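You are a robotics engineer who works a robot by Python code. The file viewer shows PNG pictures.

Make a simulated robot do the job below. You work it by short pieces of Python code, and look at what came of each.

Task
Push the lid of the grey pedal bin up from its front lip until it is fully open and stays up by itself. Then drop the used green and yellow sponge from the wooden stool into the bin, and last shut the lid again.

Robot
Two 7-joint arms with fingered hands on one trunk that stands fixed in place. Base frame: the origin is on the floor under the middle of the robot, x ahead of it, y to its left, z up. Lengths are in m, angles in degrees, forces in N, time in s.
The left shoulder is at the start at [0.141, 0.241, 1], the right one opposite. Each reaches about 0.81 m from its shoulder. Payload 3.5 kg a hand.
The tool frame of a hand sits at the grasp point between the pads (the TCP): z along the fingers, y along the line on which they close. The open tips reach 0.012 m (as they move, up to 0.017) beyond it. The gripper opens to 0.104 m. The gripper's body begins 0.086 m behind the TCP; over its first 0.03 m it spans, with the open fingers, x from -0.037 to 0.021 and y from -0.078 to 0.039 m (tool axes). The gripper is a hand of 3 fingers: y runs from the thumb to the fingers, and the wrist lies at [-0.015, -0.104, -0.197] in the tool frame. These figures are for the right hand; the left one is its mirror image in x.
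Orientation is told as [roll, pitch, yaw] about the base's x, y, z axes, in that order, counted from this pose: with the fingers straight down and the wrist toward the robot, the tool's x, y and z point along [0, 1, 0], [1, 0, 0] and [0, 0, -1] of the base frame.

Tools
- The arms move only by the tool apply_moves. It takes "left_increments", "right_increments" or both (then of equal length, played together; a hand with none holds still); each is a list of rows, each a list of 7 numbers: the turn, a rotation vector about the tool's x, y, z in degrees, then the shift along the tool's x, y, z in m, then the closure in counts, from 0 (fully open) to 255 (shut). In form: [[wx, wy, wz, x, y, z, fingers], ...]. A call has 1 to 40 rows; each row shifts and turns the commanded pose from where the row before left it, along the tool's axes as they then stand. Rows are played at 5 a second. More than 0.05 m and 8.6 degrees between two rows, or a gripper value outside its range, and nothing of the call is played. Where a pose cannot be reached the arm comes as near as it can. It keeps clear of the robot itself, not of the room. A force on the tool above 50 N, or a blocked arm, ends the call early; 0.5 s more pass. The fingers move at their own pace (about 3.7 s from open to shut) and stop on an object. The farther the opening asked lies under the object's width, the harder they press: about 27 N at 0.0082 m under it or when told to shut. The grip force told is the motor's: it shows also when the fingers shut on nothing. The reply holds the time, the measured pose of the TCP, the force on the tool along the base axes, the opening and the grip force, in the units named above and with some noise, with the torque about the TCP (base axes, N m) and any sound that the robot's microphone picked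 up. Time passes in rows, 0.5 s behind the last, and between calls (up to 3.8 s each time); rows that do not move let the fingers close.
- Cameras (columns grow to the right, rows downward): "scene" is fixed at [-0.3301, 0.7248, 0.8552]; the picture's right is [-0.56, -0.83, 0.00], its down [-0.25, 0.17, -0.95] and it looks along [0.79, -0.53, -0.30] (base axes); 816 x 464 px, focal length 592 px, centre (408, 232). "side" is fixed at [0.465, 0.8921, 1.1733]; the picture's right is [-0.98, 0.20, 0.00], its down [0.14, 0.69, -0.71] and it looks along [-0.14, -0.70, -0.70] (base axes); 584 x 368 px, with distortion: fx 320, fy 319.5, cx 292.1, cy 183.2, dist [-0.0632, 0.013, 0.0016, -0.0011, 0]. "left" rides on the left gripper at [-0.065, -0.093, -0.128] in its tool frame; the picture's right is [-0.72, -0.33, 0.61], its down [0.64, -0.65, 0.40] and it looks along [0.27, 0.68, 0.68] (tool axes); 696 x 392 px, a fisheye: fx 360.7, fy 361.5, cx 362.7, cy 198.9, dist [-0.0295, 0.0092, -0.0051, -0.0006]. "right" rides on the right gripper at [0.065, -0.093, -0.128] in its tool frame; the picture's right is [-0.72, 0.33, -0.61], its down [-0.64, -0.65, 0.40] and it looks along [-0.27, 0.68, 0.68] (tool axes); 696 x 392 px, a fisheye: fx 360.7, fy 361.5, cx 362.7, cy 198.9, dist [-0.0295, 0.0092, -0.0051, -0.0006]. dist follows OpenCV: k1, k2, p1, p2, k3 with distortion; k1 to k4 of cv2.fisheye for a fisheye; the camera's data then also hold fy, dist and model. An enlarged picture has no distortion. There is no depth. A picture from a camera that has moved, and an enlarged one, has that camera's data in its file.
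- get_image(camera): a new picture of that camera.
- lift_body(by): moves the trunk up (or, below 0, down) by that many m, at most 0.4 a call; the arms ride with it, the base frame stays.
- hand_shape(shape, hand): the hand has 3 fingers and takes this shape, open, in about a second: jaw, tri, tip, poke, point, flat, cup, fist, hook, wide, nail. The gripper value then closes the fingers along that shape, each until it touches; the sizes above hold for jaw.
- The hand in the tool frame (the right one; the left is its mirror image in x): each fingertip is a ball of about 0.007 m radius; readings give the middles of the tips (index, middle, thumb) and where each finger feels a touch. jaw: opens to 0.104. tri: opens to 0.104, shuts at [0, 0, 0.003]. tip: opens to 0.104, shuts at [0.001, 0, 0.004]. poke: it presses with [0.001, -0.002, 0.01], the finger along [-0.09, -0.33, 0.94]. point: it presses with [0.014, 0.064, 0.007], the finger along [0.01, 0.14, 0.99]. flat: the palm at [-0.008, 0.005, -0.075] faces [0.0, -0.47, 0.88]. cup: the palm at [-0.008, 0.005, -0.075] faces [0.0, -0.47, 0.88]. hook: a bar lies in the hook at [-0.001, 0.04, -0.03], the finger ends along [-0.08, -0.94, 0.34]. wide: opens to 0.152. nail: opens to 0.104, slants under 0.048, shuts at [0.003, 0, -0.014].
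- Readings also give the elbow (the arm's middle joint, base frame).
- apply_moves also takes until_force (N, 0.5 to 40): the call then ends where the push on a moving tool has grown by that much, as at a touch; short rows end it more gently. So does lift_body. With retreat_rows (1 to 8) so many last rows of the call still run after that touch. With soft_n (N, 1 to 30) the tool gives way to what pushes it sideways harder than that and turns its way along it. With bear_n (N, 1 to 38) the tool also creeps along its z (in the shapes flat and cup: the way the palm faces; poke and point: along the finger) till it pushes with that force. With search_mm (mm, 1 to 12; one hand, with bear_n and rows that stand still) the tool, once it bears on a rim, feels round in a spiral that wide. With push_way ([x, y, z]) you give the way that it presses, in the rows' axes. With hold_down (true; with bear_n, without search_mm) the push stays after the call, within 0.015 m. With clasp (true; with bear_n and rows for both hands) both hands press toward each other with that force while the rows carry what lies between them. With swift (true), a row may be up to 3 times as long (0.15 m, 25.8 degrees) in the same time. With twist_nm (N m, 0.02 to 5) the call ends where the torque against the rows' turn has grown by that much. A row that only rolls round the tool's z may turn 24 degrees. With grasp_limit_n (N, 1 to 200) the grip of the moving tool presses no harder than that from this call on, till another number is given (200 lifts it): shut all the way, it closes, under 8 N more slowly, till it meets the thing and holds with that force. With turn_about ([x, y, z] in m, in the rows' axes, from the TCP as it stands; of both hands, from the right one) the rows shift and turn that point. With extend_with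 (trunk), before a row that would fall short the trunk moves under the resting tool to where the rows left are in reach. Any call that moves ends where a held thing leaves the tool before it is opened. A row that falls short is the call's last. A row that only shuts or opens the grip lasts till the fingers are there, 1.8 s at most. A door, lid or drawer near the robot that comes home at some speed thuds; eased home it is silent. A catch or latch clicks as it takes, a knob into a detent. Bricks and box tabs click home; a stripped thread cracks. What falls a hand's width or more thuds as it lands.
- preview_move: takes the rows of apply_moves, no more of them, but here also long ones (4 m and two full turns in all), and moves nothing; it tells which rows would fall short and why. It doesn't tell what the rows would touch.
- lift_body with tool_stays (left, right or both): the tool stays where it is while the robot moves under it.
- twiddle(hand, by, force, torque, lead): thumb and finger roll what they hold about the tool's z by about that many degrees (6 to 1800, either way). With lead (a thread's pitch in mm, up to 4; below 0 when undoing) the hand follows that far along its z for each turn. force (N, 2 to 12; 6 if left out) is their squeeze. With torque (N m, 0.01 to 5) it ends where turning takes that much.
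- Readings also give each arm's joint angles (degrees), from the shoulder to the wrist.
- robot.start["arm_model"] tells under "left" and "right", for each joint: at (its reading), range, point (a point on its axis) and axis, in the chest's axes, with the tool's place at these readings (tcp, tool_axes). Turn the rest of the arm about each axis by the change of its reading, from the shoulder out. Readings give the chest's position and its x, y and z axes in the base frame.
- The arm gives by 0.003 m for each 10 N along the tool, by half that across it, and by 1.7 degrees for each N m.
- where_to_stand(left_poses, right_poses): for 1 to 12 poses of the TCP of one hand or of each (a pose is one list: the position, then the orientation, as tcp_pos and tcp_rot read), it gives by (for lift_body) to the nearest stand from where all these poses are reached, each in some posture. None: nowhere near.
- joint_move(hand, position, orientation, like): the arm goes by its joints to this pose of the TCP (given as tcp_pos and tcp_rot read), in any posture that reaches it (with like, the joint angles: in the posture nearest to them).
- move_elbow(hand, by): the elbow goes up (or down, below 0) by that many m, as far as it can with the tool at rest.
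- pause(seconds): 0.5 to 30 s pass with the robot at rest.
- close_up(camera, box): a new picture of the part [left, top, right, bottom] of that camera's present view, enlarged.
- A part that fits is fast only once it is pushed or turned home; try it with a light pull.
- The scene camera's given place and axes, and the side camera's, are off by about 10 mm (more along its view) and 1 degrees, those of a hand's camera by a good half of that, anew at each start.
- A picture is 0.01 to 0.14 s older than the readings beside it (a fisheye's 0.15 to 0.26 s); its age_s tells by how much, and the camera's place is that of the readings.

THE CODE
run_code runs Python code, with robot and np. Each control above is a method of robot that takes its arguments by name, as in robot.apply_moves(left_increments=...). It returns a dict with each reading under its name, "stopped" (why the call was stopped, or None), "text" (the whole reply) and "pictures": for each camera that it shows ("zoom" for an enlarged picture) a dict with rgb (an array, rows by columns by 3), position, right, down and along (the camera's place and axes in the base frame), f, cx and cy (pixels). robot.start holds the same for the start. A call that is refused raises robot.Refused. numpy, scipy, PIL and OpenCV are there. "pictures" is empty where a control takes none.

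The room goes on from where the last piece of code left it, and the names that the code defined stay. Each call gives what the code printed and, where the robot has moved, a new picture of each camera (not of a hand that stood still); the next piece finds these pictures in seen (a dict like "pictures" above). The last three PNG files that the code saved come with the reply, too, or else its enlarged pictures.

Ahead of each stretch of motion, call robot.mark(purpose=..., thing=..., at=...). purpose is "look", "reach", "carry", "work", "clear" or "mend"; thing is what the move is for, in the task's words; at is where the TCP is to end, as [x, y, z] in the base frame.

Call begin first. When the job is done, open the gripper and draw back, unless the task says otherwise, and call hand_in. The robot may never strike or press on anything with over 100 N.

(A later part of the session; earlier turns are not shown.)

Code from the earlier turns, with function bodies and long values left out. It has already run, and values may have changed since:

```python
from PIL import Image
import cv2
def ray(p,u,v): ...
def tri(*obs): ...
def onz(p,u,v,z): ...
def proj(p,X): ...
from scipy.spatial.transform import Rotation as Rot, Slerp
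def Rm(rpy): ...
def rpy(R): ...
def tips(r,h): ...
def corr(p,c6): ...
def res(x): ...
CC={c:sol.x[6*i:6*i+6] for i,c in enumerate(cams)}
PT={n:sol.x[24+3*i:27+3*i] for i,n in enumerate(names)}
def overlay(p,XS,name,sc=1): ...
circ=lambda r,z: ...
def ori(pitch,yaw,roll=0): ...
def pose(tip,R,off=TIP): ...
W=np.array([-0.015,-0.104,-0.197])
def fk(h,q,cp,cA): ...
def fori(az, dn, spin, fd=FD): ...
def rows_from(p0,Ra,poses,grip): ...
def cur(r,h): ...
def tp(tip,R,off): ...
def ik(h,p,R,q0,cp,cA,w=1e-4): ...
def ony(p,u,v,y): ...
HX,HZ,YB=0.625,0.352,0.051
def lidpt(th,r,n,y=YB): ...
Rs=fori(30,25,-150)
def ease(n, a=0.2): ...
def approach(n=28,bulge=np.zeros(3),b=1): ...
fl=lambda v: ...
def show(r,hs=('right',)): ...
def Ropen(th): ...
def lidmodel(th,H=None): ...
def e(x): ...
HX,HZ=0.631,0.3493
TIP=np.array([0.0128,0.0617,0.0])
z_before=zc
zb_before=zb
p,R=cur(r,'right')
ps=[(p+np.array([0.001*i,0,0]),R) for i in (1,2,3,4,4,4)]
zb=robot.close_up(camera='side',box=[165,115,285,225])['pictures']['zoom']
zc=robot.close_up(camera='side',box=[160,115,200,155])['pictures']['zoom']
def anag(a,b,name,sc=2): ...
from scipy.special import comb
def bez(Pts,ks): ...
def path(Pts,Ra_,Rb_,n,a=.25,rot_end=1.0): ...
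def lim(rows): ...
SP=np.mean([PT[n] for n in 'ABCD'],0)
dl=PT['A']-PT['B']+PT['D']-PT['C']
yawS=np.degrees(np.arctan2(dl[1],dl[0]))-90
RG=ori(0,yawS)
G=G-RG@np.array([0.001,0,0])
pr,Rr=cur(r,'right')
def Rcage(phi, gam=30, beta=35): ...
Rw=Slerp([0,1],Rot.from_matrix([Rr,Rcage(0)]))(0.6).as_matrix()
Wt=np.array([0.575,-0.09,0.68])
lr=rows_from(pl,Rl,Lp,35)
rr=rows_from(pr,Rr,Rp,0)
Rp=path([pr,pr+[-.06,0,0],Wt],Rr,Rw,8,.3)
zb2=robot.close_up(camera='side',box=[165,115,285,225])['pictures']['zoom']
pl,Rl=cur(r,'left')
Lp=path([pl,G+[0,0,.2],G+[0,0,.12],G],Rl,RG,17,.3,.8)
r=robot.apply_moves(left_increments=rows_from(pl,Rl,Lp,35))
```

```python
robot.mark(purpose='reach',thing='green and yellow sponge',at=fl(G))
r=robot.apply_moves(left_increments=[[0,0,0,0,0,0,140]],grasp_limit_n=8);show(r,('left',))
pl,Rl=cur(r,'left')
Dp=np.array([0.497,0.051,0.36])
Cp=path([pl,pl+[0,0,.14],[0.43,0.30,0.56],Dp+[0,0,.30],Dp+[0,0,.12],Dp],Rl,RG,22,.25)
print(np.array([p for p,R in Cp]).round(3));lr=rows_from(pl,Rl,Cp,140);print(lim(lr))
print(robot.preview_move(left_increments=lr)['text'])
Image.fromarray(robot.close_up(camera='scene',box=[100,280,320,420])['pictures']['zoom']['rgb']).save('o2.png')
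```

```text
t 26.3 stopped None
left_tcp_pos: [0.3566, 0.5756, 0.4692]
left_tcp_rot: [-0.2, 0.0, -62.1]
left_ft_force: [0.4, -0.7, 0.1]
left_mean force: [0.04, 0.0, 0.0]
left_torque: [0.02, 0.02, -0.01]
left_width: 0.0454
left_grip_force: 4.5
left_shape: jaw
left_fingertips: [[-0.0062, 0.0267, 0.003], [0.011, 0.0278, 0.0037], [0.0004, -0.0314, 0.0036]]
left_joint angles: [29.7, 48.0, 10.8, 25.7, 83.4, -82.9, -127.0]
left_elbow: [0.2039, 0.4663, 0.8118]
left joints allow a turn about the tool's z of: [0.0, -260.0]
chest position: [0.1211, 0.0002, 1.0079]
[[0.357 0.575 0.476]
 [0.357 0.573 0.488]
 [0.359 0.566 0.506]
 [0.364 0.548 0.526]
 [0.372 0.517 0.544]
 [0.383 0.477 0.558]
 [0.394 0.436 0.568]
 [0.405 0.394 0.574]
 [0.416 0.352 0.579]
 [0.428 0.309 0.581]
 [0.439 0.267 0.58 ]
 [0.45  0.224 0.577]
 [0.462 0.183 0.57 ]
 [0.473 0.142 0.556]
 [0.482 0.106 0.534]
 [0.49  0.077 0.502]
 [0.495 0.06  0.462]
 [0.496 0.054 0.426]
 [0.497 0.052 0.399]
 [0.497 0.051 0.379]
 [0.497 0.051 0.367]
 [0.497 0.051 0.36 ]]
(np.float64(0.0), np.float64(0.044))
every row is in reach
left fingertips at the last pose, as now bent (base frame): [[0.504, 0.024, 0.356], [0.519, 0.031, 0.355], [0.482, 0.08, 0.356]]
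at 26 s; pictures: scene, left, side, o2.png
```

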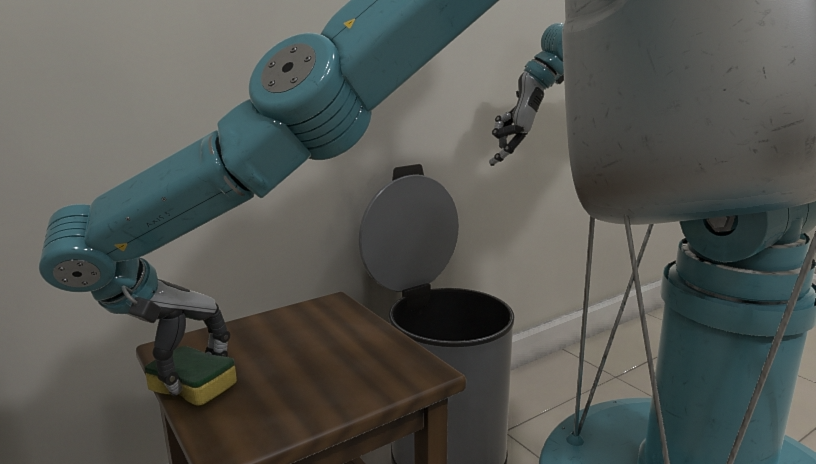

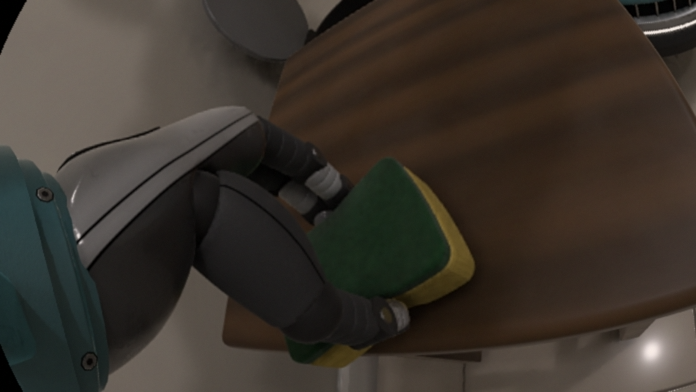

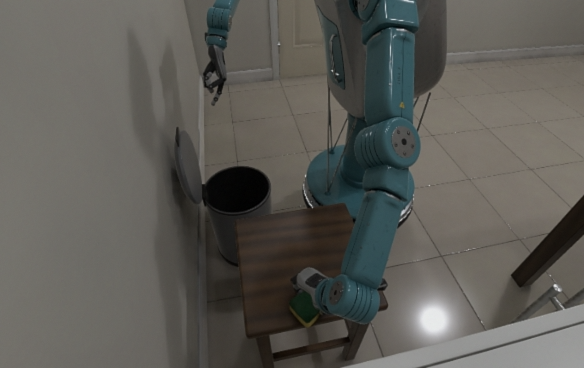

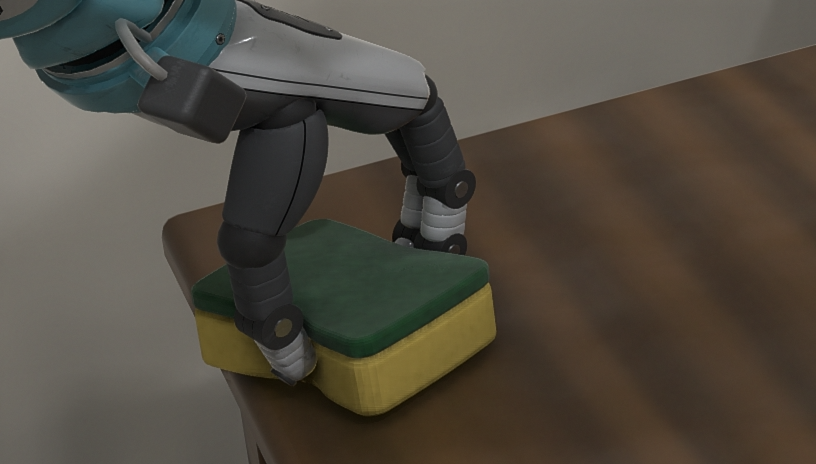

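```python
zs_grip=robot.close_up(camera='scene',box=[130,300,260,410])['pictures']['zoom'];r_grip=r
Cp=path([pl,pl+[0,0,.11],[0.43,0.30,0.52],Dp+[0,0,.24],Dp+[0,0,.11],Dp],Rl,RG,21,.25)
lr=rows_from(pl,Rl,Cp,140);print(lim(lr),min(p[2] for p,R in Cp if .2<p[1]<.53))
robot.mark(purpose='carry',thing='green and yellow sponge',at=fl(Dp))
r=robot.apply_moves(left_increments=lr);show(r,('left',))
za=robot.close_up(camera='scene',box=[370,220,540,360])['pictures']['zoom']
zb=robot.close_up(camera='side',box=[190,130,310,225])['pictures']['zoom']
```

```text
(np.float64(0.0), np.float64(0.043)) 0.5286108495317855
t 31.0 stopped None
left_tcp_pos: [0.4968, 0.0513, 0.3593]
left_tcp_rot: [0.0, -0.1, -62.2]
left_ft_force: [0.1, 0.0, -0.3]
left_torque: [0.0, 0.05, -0.01]
left_width: 0.0471
left_grip_force: 1.1
left_shape: jaw
left_fingertips: [[-0.0064, 0.0281, 0.0047], [0.0111, 0.0287, 0.0051], [-0.0009, -0.0355, 0.0028]]
left_joint angles: [37.2, 3.6, -35.4, 46.6, 53.6, -34.9, -63.7]
left_elbow: [0.2547, 0.2416, 0.7214]
left joints allow a turn about the tool's z of: [20.0, -30.0]
chest position: [0.1209, 0.0002, 1.0082]
at 31 s; pictures: scene, left, side, 283_zoom.png, 285_zoom.png, 286_zoom.png
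```

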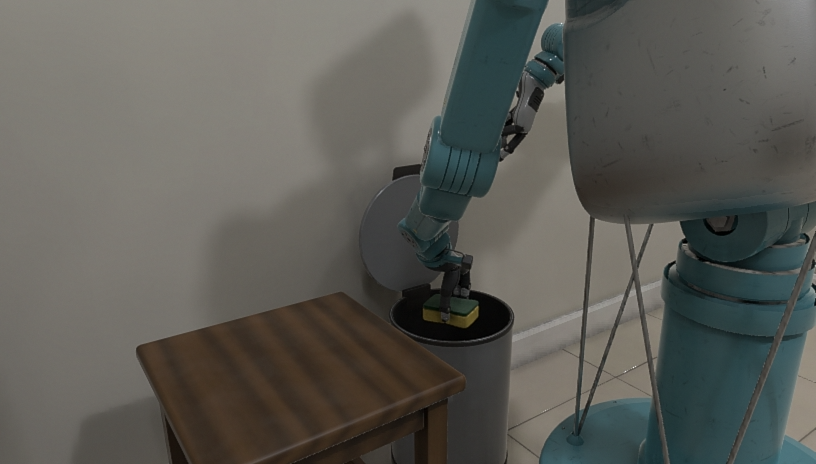

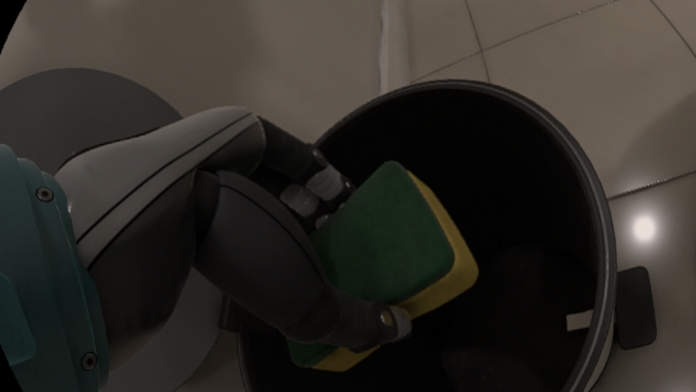

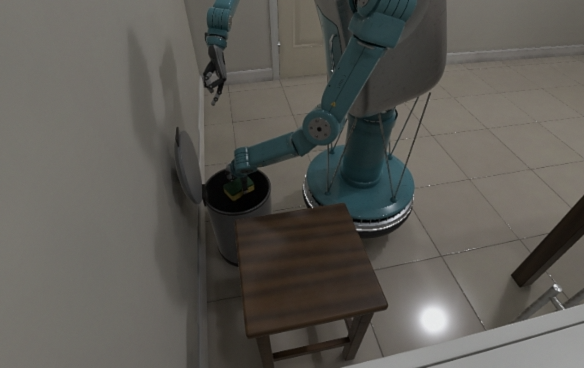

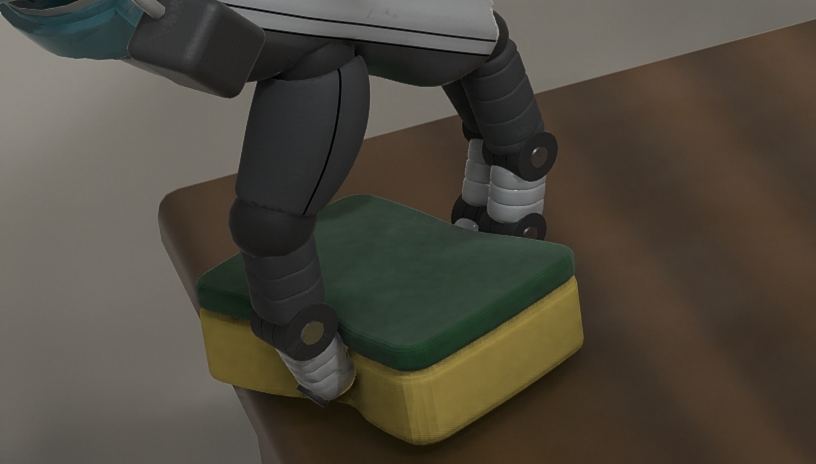

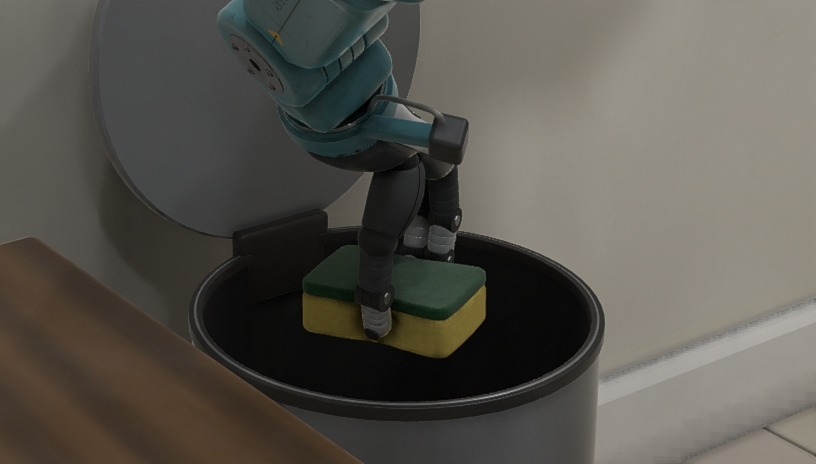

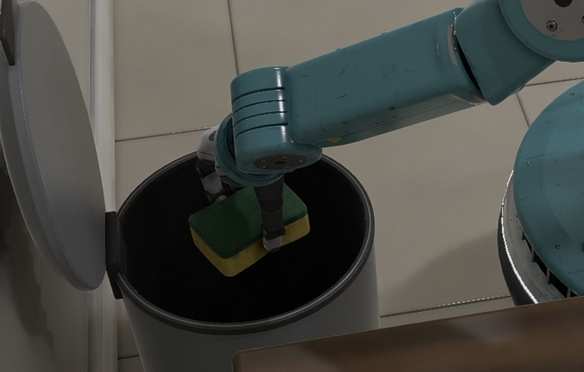

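```python
za_h,zb_h,r_h=za,zb,r
zl_h=robot.close_up(camera='left',box=[230,100,440,370])['pictures']['zoom']
robot.mark(purpose='clear',thing='green and yellow sponge',at=fl(Dp))
r=robot.apply_moves(left_increments=[[0,0,0,0,0,0,35]]);show(r,('left',))
Image.fromarray(zl_h['rgb']).save('o1.png')
im=robot.get_image(camera='left')['pictures']['left']['rgb'];Image.fromarray((255*(im/255)**.55).astype(np.uint8)).save('o2.png')
im=robot.get_image(camera='right')['pictures']['right']['rgb'];Image.fromarray((255*(im/255)**.55).astype(np.uint8)).save('o3.png')
```

```text
t 32.3 stopped None
left_tcp_pos: [0.4965, 0.0513, 0.3591]
left_tcp_rot: [0.0, -0.1, -62.2]
left_ft_force: [-0.6, -0.2, -0.3]
left_mean force: [-0.08, -0.32, -0.05]
left_torque: [-0.01, 0.05, 0.01]
left_width: 0.0915
left_grip_force: 0.0
left_shape: jaw
left_fingertips: [[-0.0066, 0.0516, 0.0042], [0.0111, 0.0516, 0.0033], [-0.0001, -0.0526, 0.0034]]
left_joint angles: [37.1, 3.6, -35.4, 46.6, 53.6, -34.8, -63.7]
left_elbow: [0.2547, 0.2416, 0.7214]
left joints allow a turn about the tool's z of: [20.0, -30.0]
chest position: [0.1209, 0.0002, 1.0082]
heard: thud
at 32 s; pictures: scene, left, side, o1.png, o2.png, o3.png
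```

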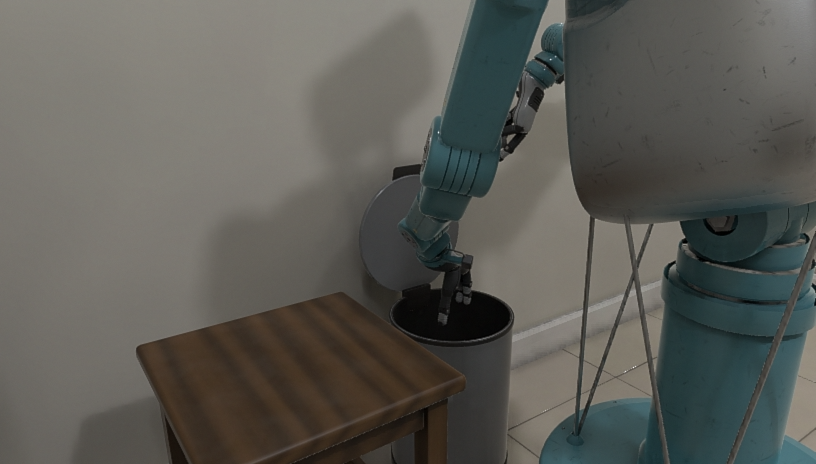

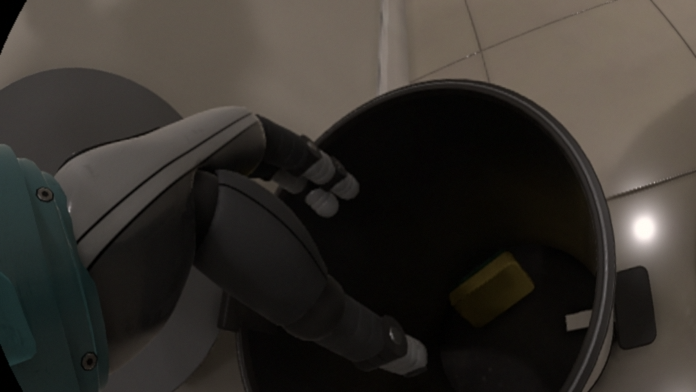

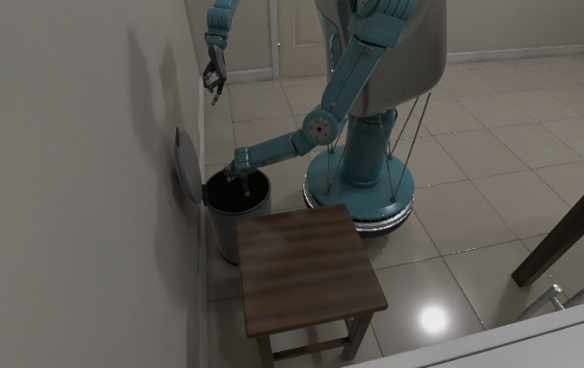

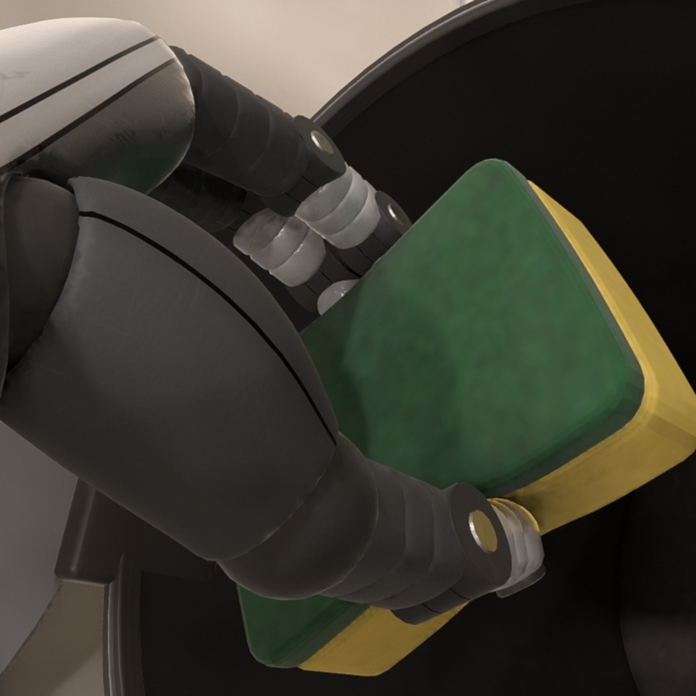

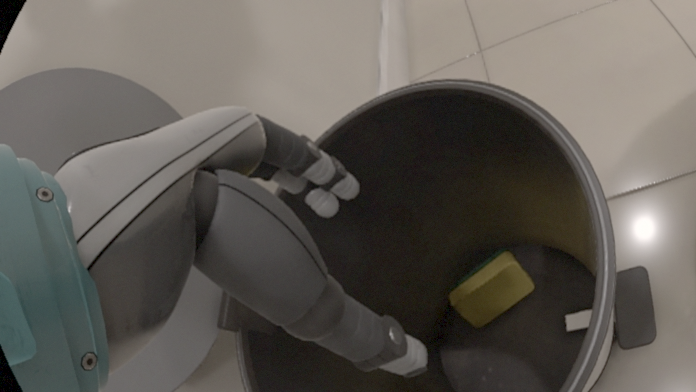

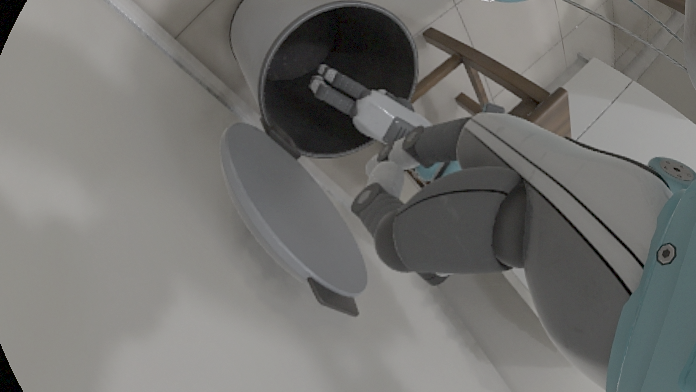

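```python
def intool(p,r_,c):
    q=corr(p,CC[c]);P_,R_=cur(r_,'left')
    q['position']=(q['position']-P_)@R_
    for k in('right','down','along'): q[k]=q[k]@R_
    return q
A_,B_,C_=intool(za_h,r_h,'scene'),intool(zl_h,r_h,'left'),intool(zs_grip,r_grip,'scene')
print('thIP',tri((A_,387,298),(B_,483,531),(C_,312,333)))
print('thMCP',tri((A_,377,243),(B_,300,520),(C_,272,222)))
print('idxPIP',tri((A_,457,220),(B_,321,142),(C_,539,157)))
print('idxDIP',tri((B_,393,213),(C_,531,232)))
def onx(p,u,v,x):
    o,d=ray(p,u,v);return (o+d*(x-o[0])/d[0]).round(4)
for n,uv,x in [('thIP',(312,333),-.009),('thMCP',(272,222),0),('thbase',(315,85),0),('idxPIP',(539,157),-.016),('idxDIP',(531,232),-.015),('idxMCP',(490,45),-.012)]: print(n,onx(C_,*uv,x))
for n,uv,x in [('thIP',(483,531),-.009),('idxPIP',(321,142),-.016),('idxDIP',(393,213),-.015)]: print(n,onx(B_,*uv,x))
zr=robot.close_up(camera='right',box=[205,110,385,330])['pictures']['zoom']
cr=corr(zr,CC['right'])
def dome(th,h=0.034,e=0.010):
    o=[]
    for rr_ in (0.0,.03,.06,.09,.11,.1247):
        for a in np.linspace(0,2*np.pi,50): o.append(lidpt(th,.1267+rr_*np.cos(a),e+(h-e)*np.sqrt(max(0,1-(rr_/.1247)**2)),YB+rr_*np.sin(a)))
    return o
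overlay(cr,[lidmodel(93),dome(93)],'o1.png')
zs=robot.close_up(camera='side',box=[160,118,215,210])['pictures']['zoom'];overlay(corr(zs,CC['side']),[lidmodel(93),dome(93)],'o2.png',2)
```

```text
thIP (array([-0.0058, -0.035 , -0.013 ]), [0.0003, 0.0026, 0.0024])
thMCP (array([ 0.0015, -0.0357, -0.047 ]), [0.0008, 0.0031, 0.0032])
idxPIP (array([-0.0192,  0.0404, -0.0363]), [0.0021, 0.0034, 0.0016])
idxDIP (array([-0.0184,  0.0354, -0.0141]), [0.0026, 0.0026])
thIP [-0.009  -0.0404 -0.0158]
thMCP [ 0.     -0.0408 -0.0485]
thbase [ 0.     -0.0205 -0.0814]
idxPIP [-0.016   0.0422 -0.0329]
idxDIP [-0.015   0.0365 -0.0099]
idxMCP [-0.012   0.0323 -0.0737]
thIP [-0.009  -0.0345 -0.0163]
idxPIP [-0.016   0.0562 -0.0292]
idxDIP [-0.015   0.047  -0.0074]
at 32 s; pictures: o1.png, o2.png
```

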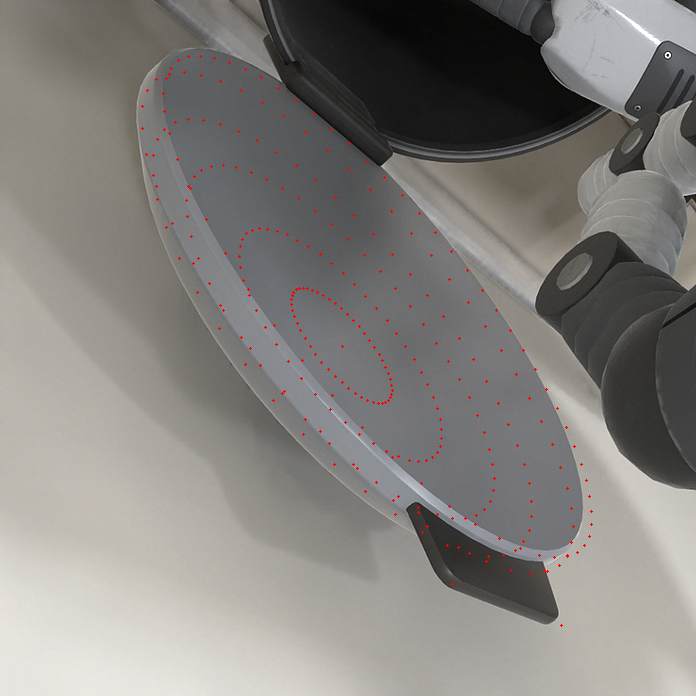

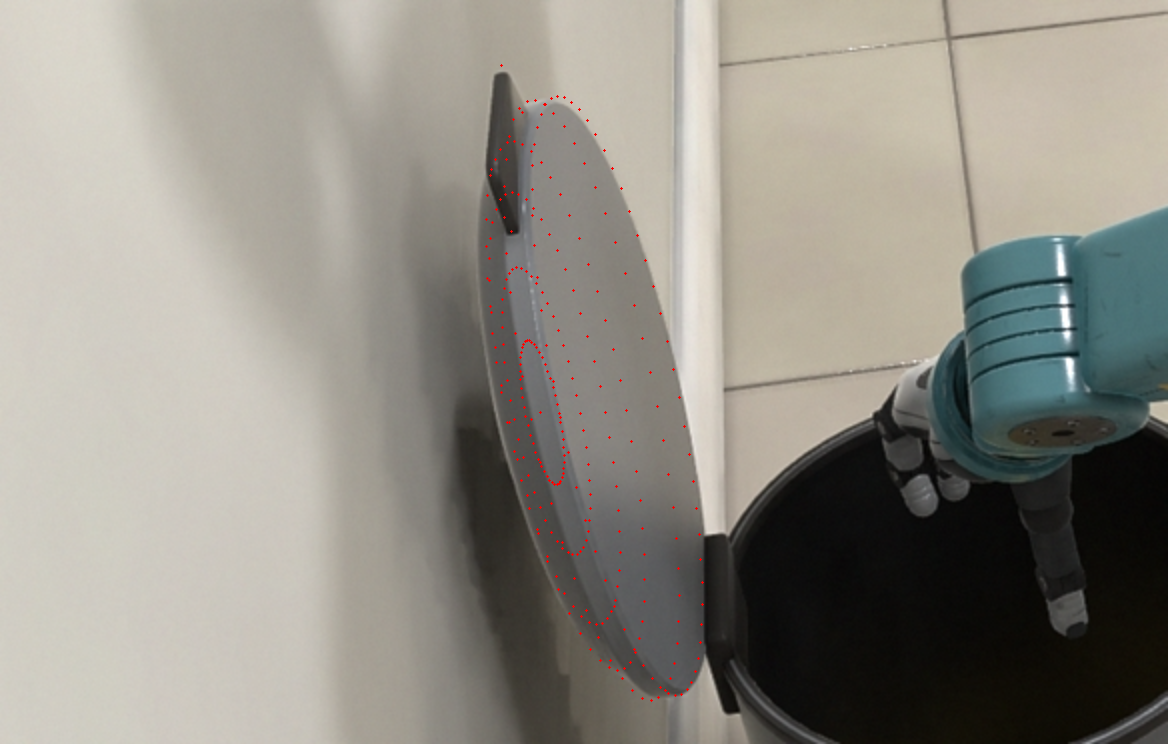

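```python
def handpts(g):
    d=0.030-g/2
    ch={'th':[(0,-.022,-.085,.016),(0,-.04+.3*d,-.048,.012),(0,-.039+.7*d,-.016,.010),(0,-g/2-.001,.003,.008)],
        'ix':[(.01,.03,-.076,.010),(.008,.042-.35*d,-.035,.0095),(.007,.037-.7*d,-.012,.0085),(.006,g/2-.001,.004,.007)],
        'md':[(-.012,.033,-.08,.010),(-.012,.048-.35*d,-.038,.0095),(-.011,.041-.7*d,-.010,.0085),(-.011,g/2-.001,.004,.007)]}
    return {k:np.concatenate([np.linspace(v[i],v[i+1],10) for i in range(3)]) for k,v in ch.items()}
def tolid(X,th):
    t=np.radians(th);dx=X[:,0]-HX;dz=X[:,2]-HZ
    return -dx*np.cos(t)+dz*np.sin(t),X[:,1]-YB,dx*np.sin(t)+dz*np.cos(t)
aa=np.linspace(0,np.pi/2,40)
prof=np.r_[[[-.01,0],[.1247,0]],np.stack([.1247*np.cos(aa),.010+.028*np.sin(aa)],1),[[-.01,.038]]].astype(np.float32)*1000
def sdf(X,th):
    rr_,y,n=tolid(X,th)
    q=np.stack([abs(rr_-.2555)-.0148,abs(y)-.036,abs(n-.0052)-.0025],1)
    lip=np.linalg.norm(np.maximum(q,0),axis=1)+np.minimum(q.max(1),0)
    rho=np.hypot(rr_-.1267,y)
    dm=np.array([-cv2.pointPolygonTest(prof,(float(a*1000),float(b*1000)),True)/1000 for a,b in zip(rho,n)])
    return np.minimum(lip,dm)
def clear(p,R,g,th):
    return {k:(sdf(p+v[:,:3]@R.T,th)-v[:,3]).min() for k,v in handpts(g).items()}
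def free(p,R,g,th):
    ts=np.arange(th-14,th+14.01,.25);ok=np.array([min(clear(p,R,g,t).values())>0 for t in ts])
    if not ok.any(): return None
    i=np.argmin(np.where(ok,abs(ts-th),99));a=b=i
    while a>0 and ok[a-1]:a-=1
    while b<len(ts)-1 and ok[b+1]:b+=1
    return ts[a],ts[b]
def binclear(p,R,g):
    o=[]
    for k,v in handpts(g).items():
        X=p+v[:,:3]@R.T;q=np.stack([np.hypot(X[:,0]-.5043,X[:,1]-YB)-.1247,X[:,2]-.348],1)
        o.append((np.linalg.norm(np.maximum(q,0),axis=1)+np.minimum(q.max(1),0)-v[:,3]).min())
    return min(o)
from scipy.interpolate import PchipInterpolator as PC
g=0.044
f_phi=PC([0,30,60,93],[38,20,3,0]);f_r=PC([0,30,55,75,93],[.2565,.259,.259,.256,.251]);f_n=PC([0,60,93],[.006,.005,.006])
def cage(th): return lidpt(th,float(f_r(max(th,0))),float(f_n(max(th,0))),YB),Rcage(float(f_phi(max(th,0))))
for th in (93,85,75,65,55,45,30,15,5,0):
    p,R=cage(th);hp=handpts(g)
    tl={k:np.round([x[0] for x in tolid(p+v[-1:,:3]@R.T,th)],3).tolist() for k,v in hp.items()}
    print(th,free(p,R,g,th),{k:round(float(v),4) for k,v in clear(p,R,g,th).items()},tl,round(binclear(p,R,g),4))
p,R=cage(93)
for n_,o_,rad in [('thumb',[0,-.023,.003],.008),('thIP',[0,-.034,-.016],.01),('cam',[.07,-.103,-.138],.025),('flange',[-.015,-.071,-.153],.04),('wrist',W,.055)]: print(n_,(p+R@o_).round(3),round((p+R@o_)[0]+rad,3))
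```

```text
93 (np.float64(92.75), np.float64(94.5)) {'th': 0.0071, 'ix': 0.001, 'md': 0.0015} {'th': [0.261, -0.005, 0.026], 'ix': [0.234, 0.002, -0.008], 'md': [0.242, 0.017, -0.008]} 0.2285
85 (np.float64(84.5), np.float64(87.0)) {'th': 0.0087, 'ix': 0.0036, 'md': 0.0029} {'th': [0.261, -0.005, 0.027], 'ix': [0.239, 0.002, -0.011], 'md': [0.247, 0.017, -0.01]} 0.231
75 (np.float64(74.25), np.float64(77.5)) {'th': 0.0084, 'ix': 0.0061, 'md': 0.0042} {'th': [0.26, -0.005, 0.027], 'ix': [0.244, 0.002, -0.013], 'md': [0.252, 0.017, -0.011]} 0.2264
65 (np.float64(63.5), np.float64(67.5)) {'th': 0.0074, 'ix': 0.008, 'md': 0.0063} {'th': [0.259, -0.005, 0.028], 'ix': [0.249, 0.002, -0.015], 'md': [0.257, 0.017, -0.012]} 0.2134
55 (np.float64(53.5), np.float64(57.25)) {'th': 0.0059, 'ix': 0.0092, 'md': 0.0075} {'th': [0.257, -0.005, 0.027], 'ix': [0.253, 0.002, -0.016], 'md': [0.26, 0.017, -0.012]} 0.192
45 (np.float64(43.5), np.float64(46.5)) {'th': 0.0046, 'ix': 0.0098, 'md': 0.0073} {'th': [0.255, -0.005, 0.027], 'ix': [0.254, 0.002, -0.017], 'md': [0.261, 0.017, -0.012]} 0.1624
30 (np.float64(28.5), np.float64(31.0)) {'th': 0.0032, 'ix': 0.0104, 'md': 0.007} {'th': [0.253, -0.005, 0.027], 'ix': [0.256, 0.002, -0.017], 'md': [0.263, 0.017, -0.011]} 0.1057
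15 (np.float64(13.75), np.float64(15.25)) {'th': 0.001, 'ix': 0.0108, 'md': 0.0062} {'th': [0.25, -0.005, 0.026], 'ix': [0.258, 0.002, -0.017], 'md': [0.264, 0.017, -0.01]} 0.0435
5 (np.float64(4.0), np.float64(4.75)) {'th': -0.0006, 'ix': 0.0106, 'md': 0.0054} {'th': [0.247, -0.005, 0.026], 'ix': [0.258, 0.002, -0.016], 'md': [0.264, 0.017, -0.01]} 0.0035
0 (np.float64(-1.0), np.float64(-0.5)) {'th': -0.0013, 'ix': 0.0104, 'md': 0.005} {'th': [0.246, -0.005, 0.026], 'ix': [0.258, 0.002, -0.016], 'md': [0.263, 0.017, -0.009]} -0.0001
thumb [0.671 0.046 0.609] 0.679
thIP [0.669 0.035 0.628] 0.679
cam [ 0.655 -0.096  0.714] 0.68
flange [ 0.621 -0.019  0.751] 0.661
wrist [ 0.622 -0.047  0.799] 0.677
at 32 s; pictures: none, as the robot has not moved
```

```python
g=0.048
f_phi=PC([0,30,60,93],[33,18,3,0]);f_yaw=PC([0,50,93],[-10,-3,0]);f_r=PC([0,30,55,75,93],[.2605,.260,.2595,.257,.2505]);f_n=PC([0,60,93],[.007,.005,.005])
def cage(th):
    t=max(th,0)
    return lidpt(th,float(f_r(t)),float(f_n(t)),YB-.005),Rot.from_euler('z',float(f_yaw(t)),degrees=True).as_matrix()@Rcage(float(f_phi(t)))
for th in (93,85,75,65,55,45,30,15,5,3,0,-1):
    p,R=cage(th);hp=handpts(g)
    tl={k:np.round([x[0] for x in tolid(p+v[-1:,:3]@R.T,th)],3).tolist() for k,v in hp.items()}
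    print(th,np.array(free(p,R,g,th)),tl,round(binclear(p,R,g),4))
pr,Rr=cur(r,'right');pl,Rl=cur(r,'left')
C0,RC0=cage(93)
Ap=path([pr,C0+[-.01,-.04,.085],C0+[0,-.008,.05],C0],Rr,RC0,15,.35,.7)
for i,(p,R) in enumerate(Ap):
    gg=max(g,.118-.104*(i+1)*.2/3.7)
    print(i,p.round(3),round(gg,3),{k:round(float(v),3) for k,v in clear(p,R,gg,93).items()},'thumb x',round((p+R@[0,-gg/2,0])[0]+.008,3))
LW=np.array([0.42,0.33,0.60])
Lc=path([pl,pl+[0,0,.2],LW],Rl,RG,13,.3)
lr=rows_from(pl,Rl,Lc,0);print(lim(lr),[p.round(2).tolist() for p,R in Lc])
print(robot.preview_move(left_increments=lr)['text'])
```

```text
93 [92.25 94.5 ] {'th': [0.262, -0.011, 0.027], 'ix': [0.232, -0.002, -0.011], 'md': [0.241, 0.013, -0.011]} 0.227
85 [84.   87.25] {'th': [0.262, -0.011, 0.028], 'ix': [0.238, -0.002, -0.013], 'md': [0.247, 0.013, -0.012]} 0.2305
75 [73.75 77.75] {'th': [0.262, -0.011, 0.029], 'ix': [0.244, -0.002, -0.015], 'md': [0.252, 0.013, -0.013]} 0.2263
65 [63.25 67.75] {'th': [0.26, -0.012, 0.029], 'ix': [0.249, -0.001, -0.017], 'md': [0.257, 0.013, -0.013]} 0.2129
55 [53.25 57.75] {'th': [0.257, -0.012, 0.029], 'ix': [0.253, -0.001, -0.018], 'md': [0.26, 0.013, -0.013]} 0.1913
45 [43.25 47.25] {'th': [0.255, -0.012, 0.029], 'ix': [0.255, -0.001, -0.018], 'md': [0.262, 0.014, -0.013]} 0.1619
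30 [28.5 31.5] {'th': [0.253, -0.013, 0.029], 'ix': [0.258, -0.001, -0.018], 'md': [0.263, 0.014, -0.012]} 0.1065
15 [13.75 16.  ] {'th': [0.251, -0.013, 0.028], 'ix': [0.261, -0.001, -0.018], 'md': [0.265, 0.014, -0.011]} 0.0451
5 [4.  5.5] {'th': [0.249, -0.013, 0.028], 'ix': [0.263, -0.001, -0.017], 'md': [0.266, 0.014, -0.01]} 0.0075
3 [2.  3.5] {'th': [0.249, -0.013, 0.028], 'ix': [0.264, -0.001, -0.017], 'md': [0.266, 0.014, -0.01]} 0.0059
0 [-1.   0.5] {'th': [0.249, -0.013, 0.028], 'ix': [0.264, -0.001, -0.016], 'md': [0.266, 0.014, -0.009]} 0.006
-1 [-2.   -0.75] {'th': [0.248, -0.013, 0.028], 'ix': [0.265, -0.001, -0.016], 'md': [0.267, 0.014, -0.009]} 0.0061
0 [ 0.576 -0.086  0.681] 0.112 {'th': 0.154, 'ix': 0.115, 'md': 0.116} thumb x 0.618
1 [ 0.58  -0.082  0.681] 0.107 {'th': 0.147, 'ix': 0.112, 'md': 0.113} thumb x 0.62
2 [ 0.585 -0.074  0.681] 0.101 {'th': 0.138, 'ix': 0.107, 'md': 0.107} thumb x 0.625
3 [ 0.592 -0.063  0.681] 0.096 {'th': 0.126, 'ix': 0.099, 'md': 0.097} thumb x 0.631
4 [ 0.601 -0.049  0.679] 0.09 {'th': 0.111, 'ix': 0.087, 'md': 0.084} thumb x 0.64
5 [ 0.612 -0.032  0.677] 0.084 {'th': 0.094, 'ix': 0.071, 'md': 0.069} thumb x 0.65
6 [ 0.621 -0.016  0.673] 0.079 {'th': 0.079, 'ix': 0.055, 'md': 0.057} thumb x 0.659
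7 [0.63  0.    0.666] 0.073 {'th': 0.063, 'ix': 0.041, 'md': 0.046} thumb x 0.667
8 [0.638 0.016 0.657] 0.067 {'th': 0.048, 'ix': 0.03, 'md': 0.034} thumb x 0.673
9 [0.644 0.029 0.643] 0.062 {'th': 0.035, 'ix': 0.019, 'md': 0.021} thumb x 0.678
10 [0.647 0.037 0.629] 0.056 {'th': 0.022, 'ix': 0.012, 'md': 0.013} thumb x 0.678
11 [0.649 0.042 0.617] 0.051 {'th': 0.013, 'ix': 0.006, 'md': 0.008} thumb x 0.677
12 [0.649 0.044 0.608] 0.048 {'th': 0.009, 'ix': 0.004, 'md': 0.005} thumb x 0.677
13 [0.649 0.046 0.602] 0.048 {'th': 0.008, 'ix': 0.004, 'md': 0.004} thumb x 0.677
14 [0.649 0.046 0.599] 0.048 {'th': 0.007, 'ix': 0.004, 'md': 0.004} thumb x 0.677
(np.float64(0.0), np.float64(0.045)) [[0.5, 0.05, 0.37], [0.5, 0.05, 0.38], [0.49, 0.06, 0.41], [0.49, 0.07, 0.45], [0.49, 0.09, 0.49], [0.48, 0.12, 0.52], [0.47, 0.16, 0.55], [0.46, 0.2, 0.57], [0.44, 0.24, 0.58], [0.43, 0.28, 0.59], [0.43, 0.31, 0.6], [0.42, 0.32, 0.6], [0.42, 0.33, 0.6]]
every row is in reach
left fingertips at the last pose, as now bent (base frame): [[0.44, 0.281, 0.596], [0.455, 0.289, 0.596], [0.397, 0.377, 0.597]]
at 32 s; pictures: scene, side
```

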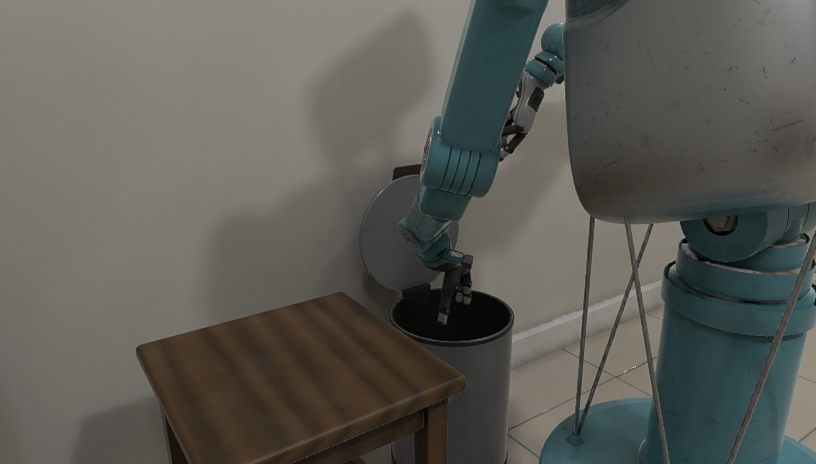

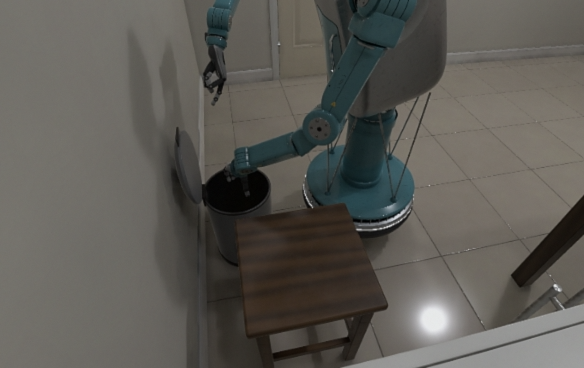

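```python
LW=np.array([0.33,0.37,0.60])
Lc=path([pl,pl+[0,0,.22],LW],Rl,RG,14,.3)
lr=rows_from(pl,Rl,Lc,0);print(lim(lr))
pv=robot.preview_move(left_increments=lr)['text'];print(pv)
if pv.startswith('every'):
    robot.mark(purpose='clear',thing='green and yellow sponge',at=fl(LW))
    r=robot.apply_moves(left_increments=lr);show(r,('left',))
pr,Rr=cur(r,'right')
Ap=path([pr,C0+[-.01,-.04,.085],C0+[0,-.008,.05],C0],Rr,RC0,15,.35,.7)
Dn=[cage(th) for th in np.linspace(88,0,16)]
CE,RE=cage(0)
print(robot.preview_move(right_increments=rows_from(pr,Rr,Ap+Dn+[(CE+[-.035,-.02,.003],RE),(CE+[-.04,-.15,.15],RE)],0))['text'])
```

```text
(np.float64(0.0), np.float64(0.049))
every row is in reach
left fingertips at the last pose, as now bent (base frame): [[0.35, 0.321, 0.596], [0.365, 0.329, 0.596], [0.307, 0.417, 0.597]]
t 35.5 stopped None
left_tcp_pos: [0.3312, 0.3698, 0.6002]
left_tcp_rot: [0.1, -0.1, -62.7]
left_ft_force: [-0.3, -0.7, 0.3]
left_torque: [0.01, 0.0, 0.03]
left_width: 0.097
left_grip_force: 0.1
left_shape: jaw
left_fingertips: [[-0.0052, 0.0577, 0.0033], [0.0113, 0.059, 0.0044], [0.0003, -0.0598, 0.0005]]
left_joint angles: [-30.7, 53.8, 26.7, 119.3, 90.2, -58.2, -66.7]
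left_elbow: [0.0288, 0.4899, 0.8725]
left joints allow a turn about the tool's z of: [170.0, -100.0]
chest position: [0.1212, 0.0002, 1.0076]
right hand would fall short: row 32, 33 (row 32: the arm would meet the robot's body; short by 0.03 m and 0.0 degrees; another posture of the arm reaches the last pose; with extend_with the robot looks for a place from which the rows are in reach)
right fingertips at the last pose, as now bent (base frame): [[0.31, -0.095, 0.445], [0.28, -0.114, 0.531], [0.297, -0.116, 0.479]]
at 36 s; pictures: scene, left, side
```

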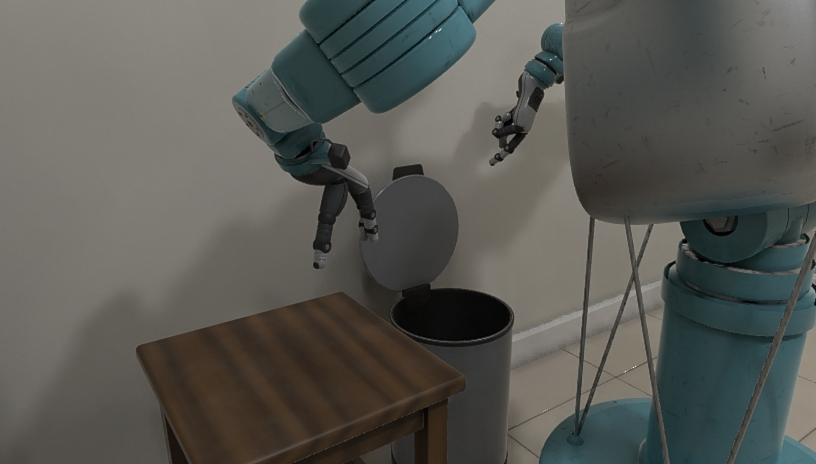

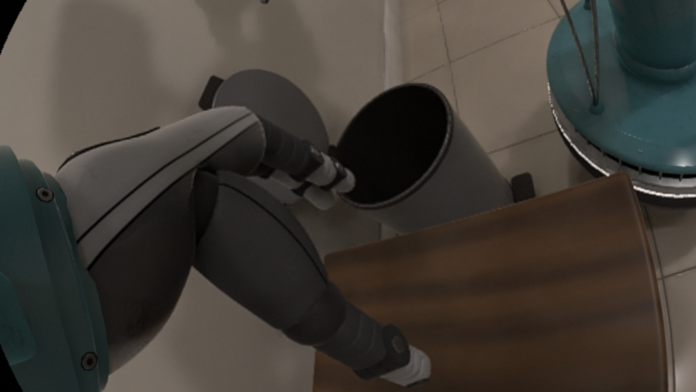

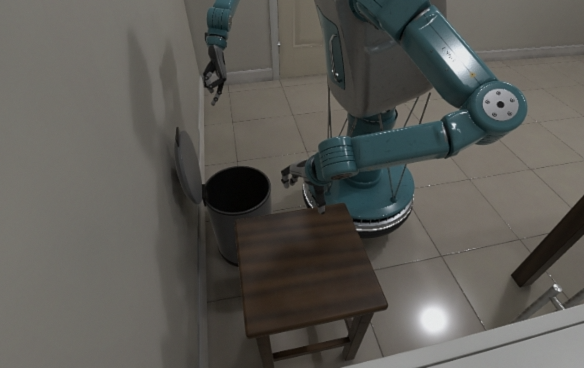

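```python
Rz=lambda a:Rot.from_euler('z',a,degrees=True).as_matrix()
for ye in (-10,-5,0):
    f_yaw=PC([0,50,93],[ye,ye*.3,0])
    Dn=[cage(th) for th in np.linspace(88,0,14)];CE,RE=cage(0)
    for dy in (10,20):
        Rt=path([CE,CE+[-.045,-.045,0],CE+[-.02,-.18,.12]],RE,Rz(dy)@RE,10,.3,.3)
        print(ye,dy,robot.preview_move(right_increments=rows_from(pr,Rr,Ap+Dn+Rt,0))['text'].split('\n')[0],[round(float(min(clear(p,R,g,0).values())),4) for p,R in Rt[:5]],round(binclear(CE,RE,g),4))
```

```text
-10 10 every row is in reach [0.0043, 0.0063, 0.0116, 0.0278, 0.0543] 0.006
-10 20 every row is in reach [0.0042, 0.0071, 0.0121, 0.031, 0.0571] 0.006
-5 10 every row is in reach [0.0038, 0.0075, 0.0119, 0.0294, 0.0557] 0.0063
-5 20 every row is in reach [0.0037, 0.0083, 0.0124, 0.0327, 0.0585] 0.0063
0 10 every row is in reach [0.0034, 0.0088, 0.0123, 0.031, 0.0571] 0.0066
0 20 every row is in reach [0.0034, 0.0095, 0.0127, 0.0343, 0.06] 0.0066
at 39 s; pictures: scene, side
```

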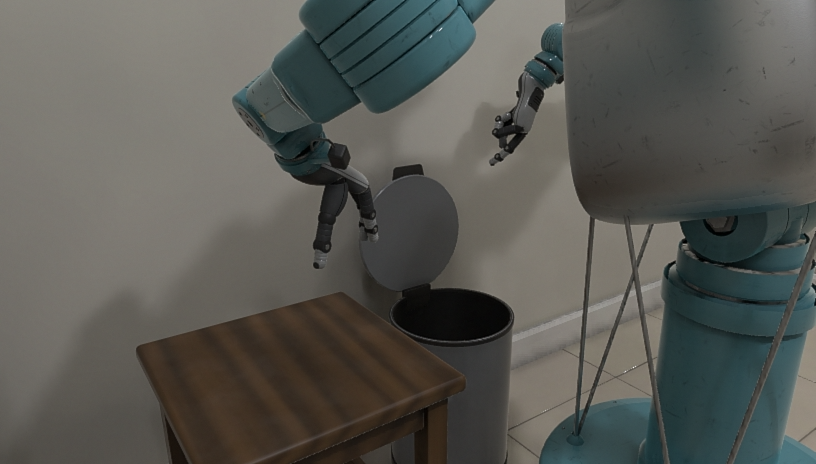

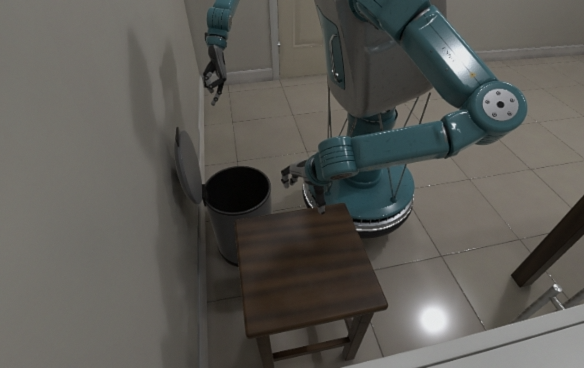

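```python
f_yaw=PC([0,50,93],[-5,-1.5,0])
robot.mark(purpose='reach',thing='front lip of the lid of the grey pedal bin',at=fl(C0))
r=robot.hand_shape(shape='jaw',hand='right')
pr,Rr=cur(r,'right')
Ap=path([pr,C0+[-.01,-.04,.085],C0+[0,-.008,.05],C0],Rr,RC0,15,.35,.7)
r=robot.apply_moves(right_increments=rows_from(pr,Rr,Ap,172));show(r)
T=tips(r,'right');print(C0,T,np.array(tolid(T,93)).T.round(4))
za=robot.close_up(camera='scene',box=[365,120,465,200])['pictures']['zoom']
zb=robot.close_up(camera='side',box=[150,90,215,160])['pictures']['zoom']
```

```text
t 43.5 stopped None
right_tcp_pos: [0.648, 0.0451, 0.5986]
right_tcp_rot: [-35.5, 29.9, 160.9]
right_ft_force: [0.1, 0.1, 0.1]
right_torque: [-0.02, 0.01, 0.02]
right_width: 0.0335
right_grip_force: 0.0
right_shape: jaw
right_fingertips: [[0.0063, 0.0244, 0.0033], [-0.0109, 0.024, 0.0041], [-0.0006, -0.0246, 0.0023]]
right_joint angles: [88.0, 2.8, -92.7, 47.1, 103.1, -54.1, -146.3]
right_elbow: [0.419, -0.2247, 0.8884]
right joints allow a turn about the tool's z of: [160.0, -150.0]
chest position: [0.1211, 0.0002, 1.0078]
[0.6491033  0.046      0.59919502] [[0.62994974 0.04795069 0.58093643]
 [0.63061333 0.0630311  0.58922987]
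 [0.66946643 0.03959694 0.60954161]] [[ 0.2313 -0.003  -0.0132]
 [ 0.2396  0.012  -0.0129]
 [ 0.2619 -0.0114  0.0248]]
at 44 s; pictures: scene, right, side, 310_zoom.png, 311_zoom.png
```

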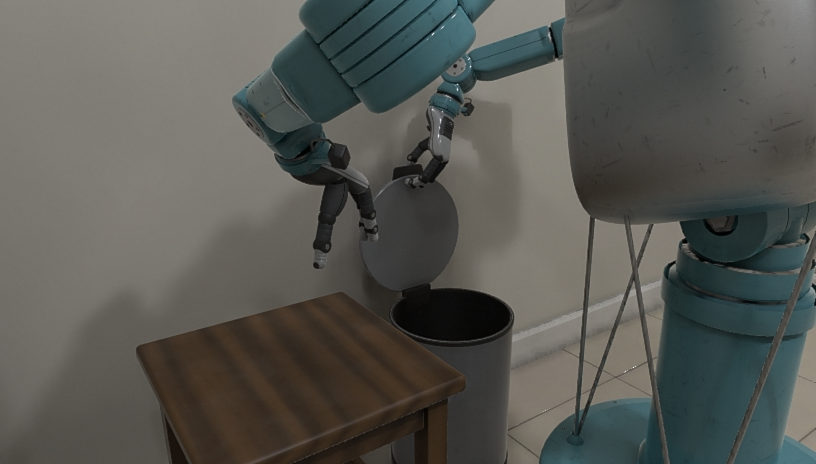

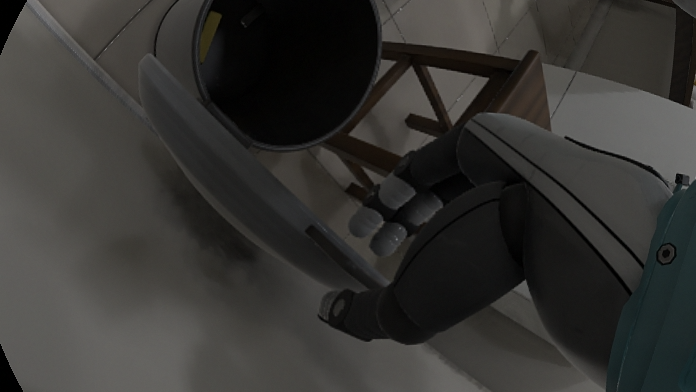

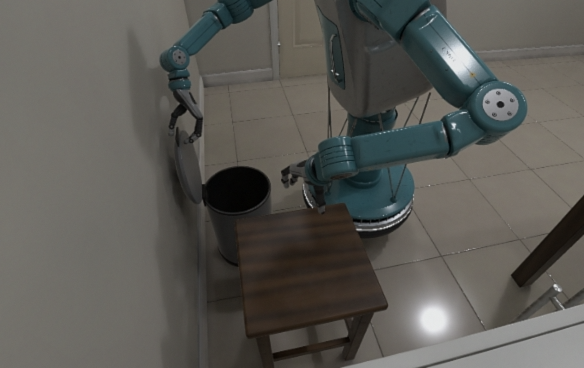

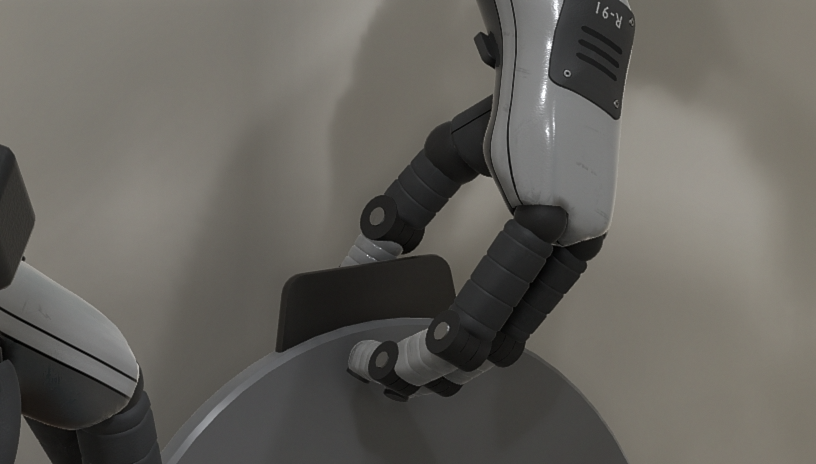

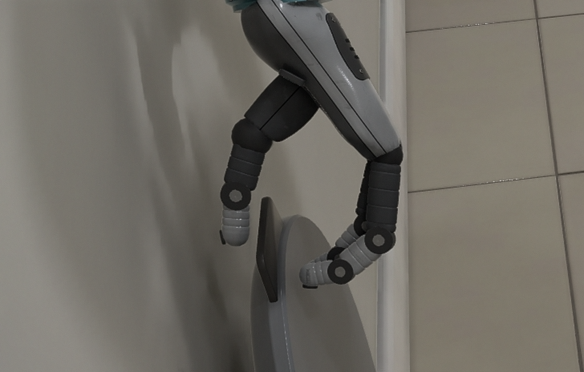

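```python
v=np.r_[.8,1.6,2.6,3.6,4.5,[5]*12,4.5,3.9,3.2,2.6,2,1.4,1,.7,.5,.4,.3];ths=93*(1-np.cumsum(v)/v.sum());print(ths.round(1))
Dn=[cage(th) for th in ths];CE,RE=Dn[-1]
pr,Rr=cur(r,'right');pb=(pr+C0)/2
rr=rows_from(pb,RC0,Dn,172);print(lim(rr))
Rt=path([CE,CE+[-.045,-.045,0],CE+[-.02,-.18,.12]],RE,Rz(15)@RE,10,.3,.3)
pv=robot.preview_move(right_increments=rr+rows_from(CE,RE,Rt,0))['text'];print(pv)
if pv.startswith('every'):
    robot.mark(purpose='work',thing='lid of the grey pedal bin',at=fl(CE))
    r=robot.apply_moves(right_increments=rr);show(r)
    T=tips(r,'right');print(CE,T)
    za=robot.close_up(camera='scene',box=[455,290,555,360])['pictures']['zoom']
    zb=robot.close_up(camera='right',box=[220,140,460,370])['pictures']['zoom']
```

```text
[92.2 90.6 88.  84.5 80.  75.  70.  65.1 60.1 55.1 50.2 45.2 40.2 35.3
 30.3 25.3 20.4 15.9 12.   8.8  6.3  4.3  2.9  1.9  1.2  0.7  0.3  0. ]
(np.float64(3.0), np.float64(0.022))
every row is in reach
right fingertips at the last pose, as now bent (base frame): [[0.347, -0.132, 0.451], [0.34, -0.118, 0.458], [0.366, -0.138, 0.496]]
t 52.1 stopped None
right_tcp_pos: [0.3713, 0.044, 0.3542]
right_tcp_rot: [-56.1, 59.9, 140.4]
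right_ft_force: [-0.5, -0.2, -0.2]
right_torque: [-0.01, 0.0, -0.03]
right_width: 0.0337
right_grip_force: 0.0
right_shape: jaw
right_fingertips: [[0.0063, 0.0244, 0.0033], [-0.0109, 0.024, 0.0041], [-0.0006, -0.0246, 0.0023]]
right_joint angles: [36.9, 3.9, -104.1, 55.3, -40.6, -33.9, -45.8]
right_elbow: [0.2236, -0.2336, 0.7095]
right joints allow a turn about the tool's z of: [10.0, -20.0]
chest position: [0.1208, 0.0002, 1.0084]
[0.3705 0.046  0.3563] [[0.36609018 0.04730443 0.32954481]
 [0.36356372 0.0627067  0.33682677]
 [0.38275928 0.03743198 0.37508914]]
at 53 s; pictures: scene, right, side, 315_zoom.png, 316_zoom.png
```

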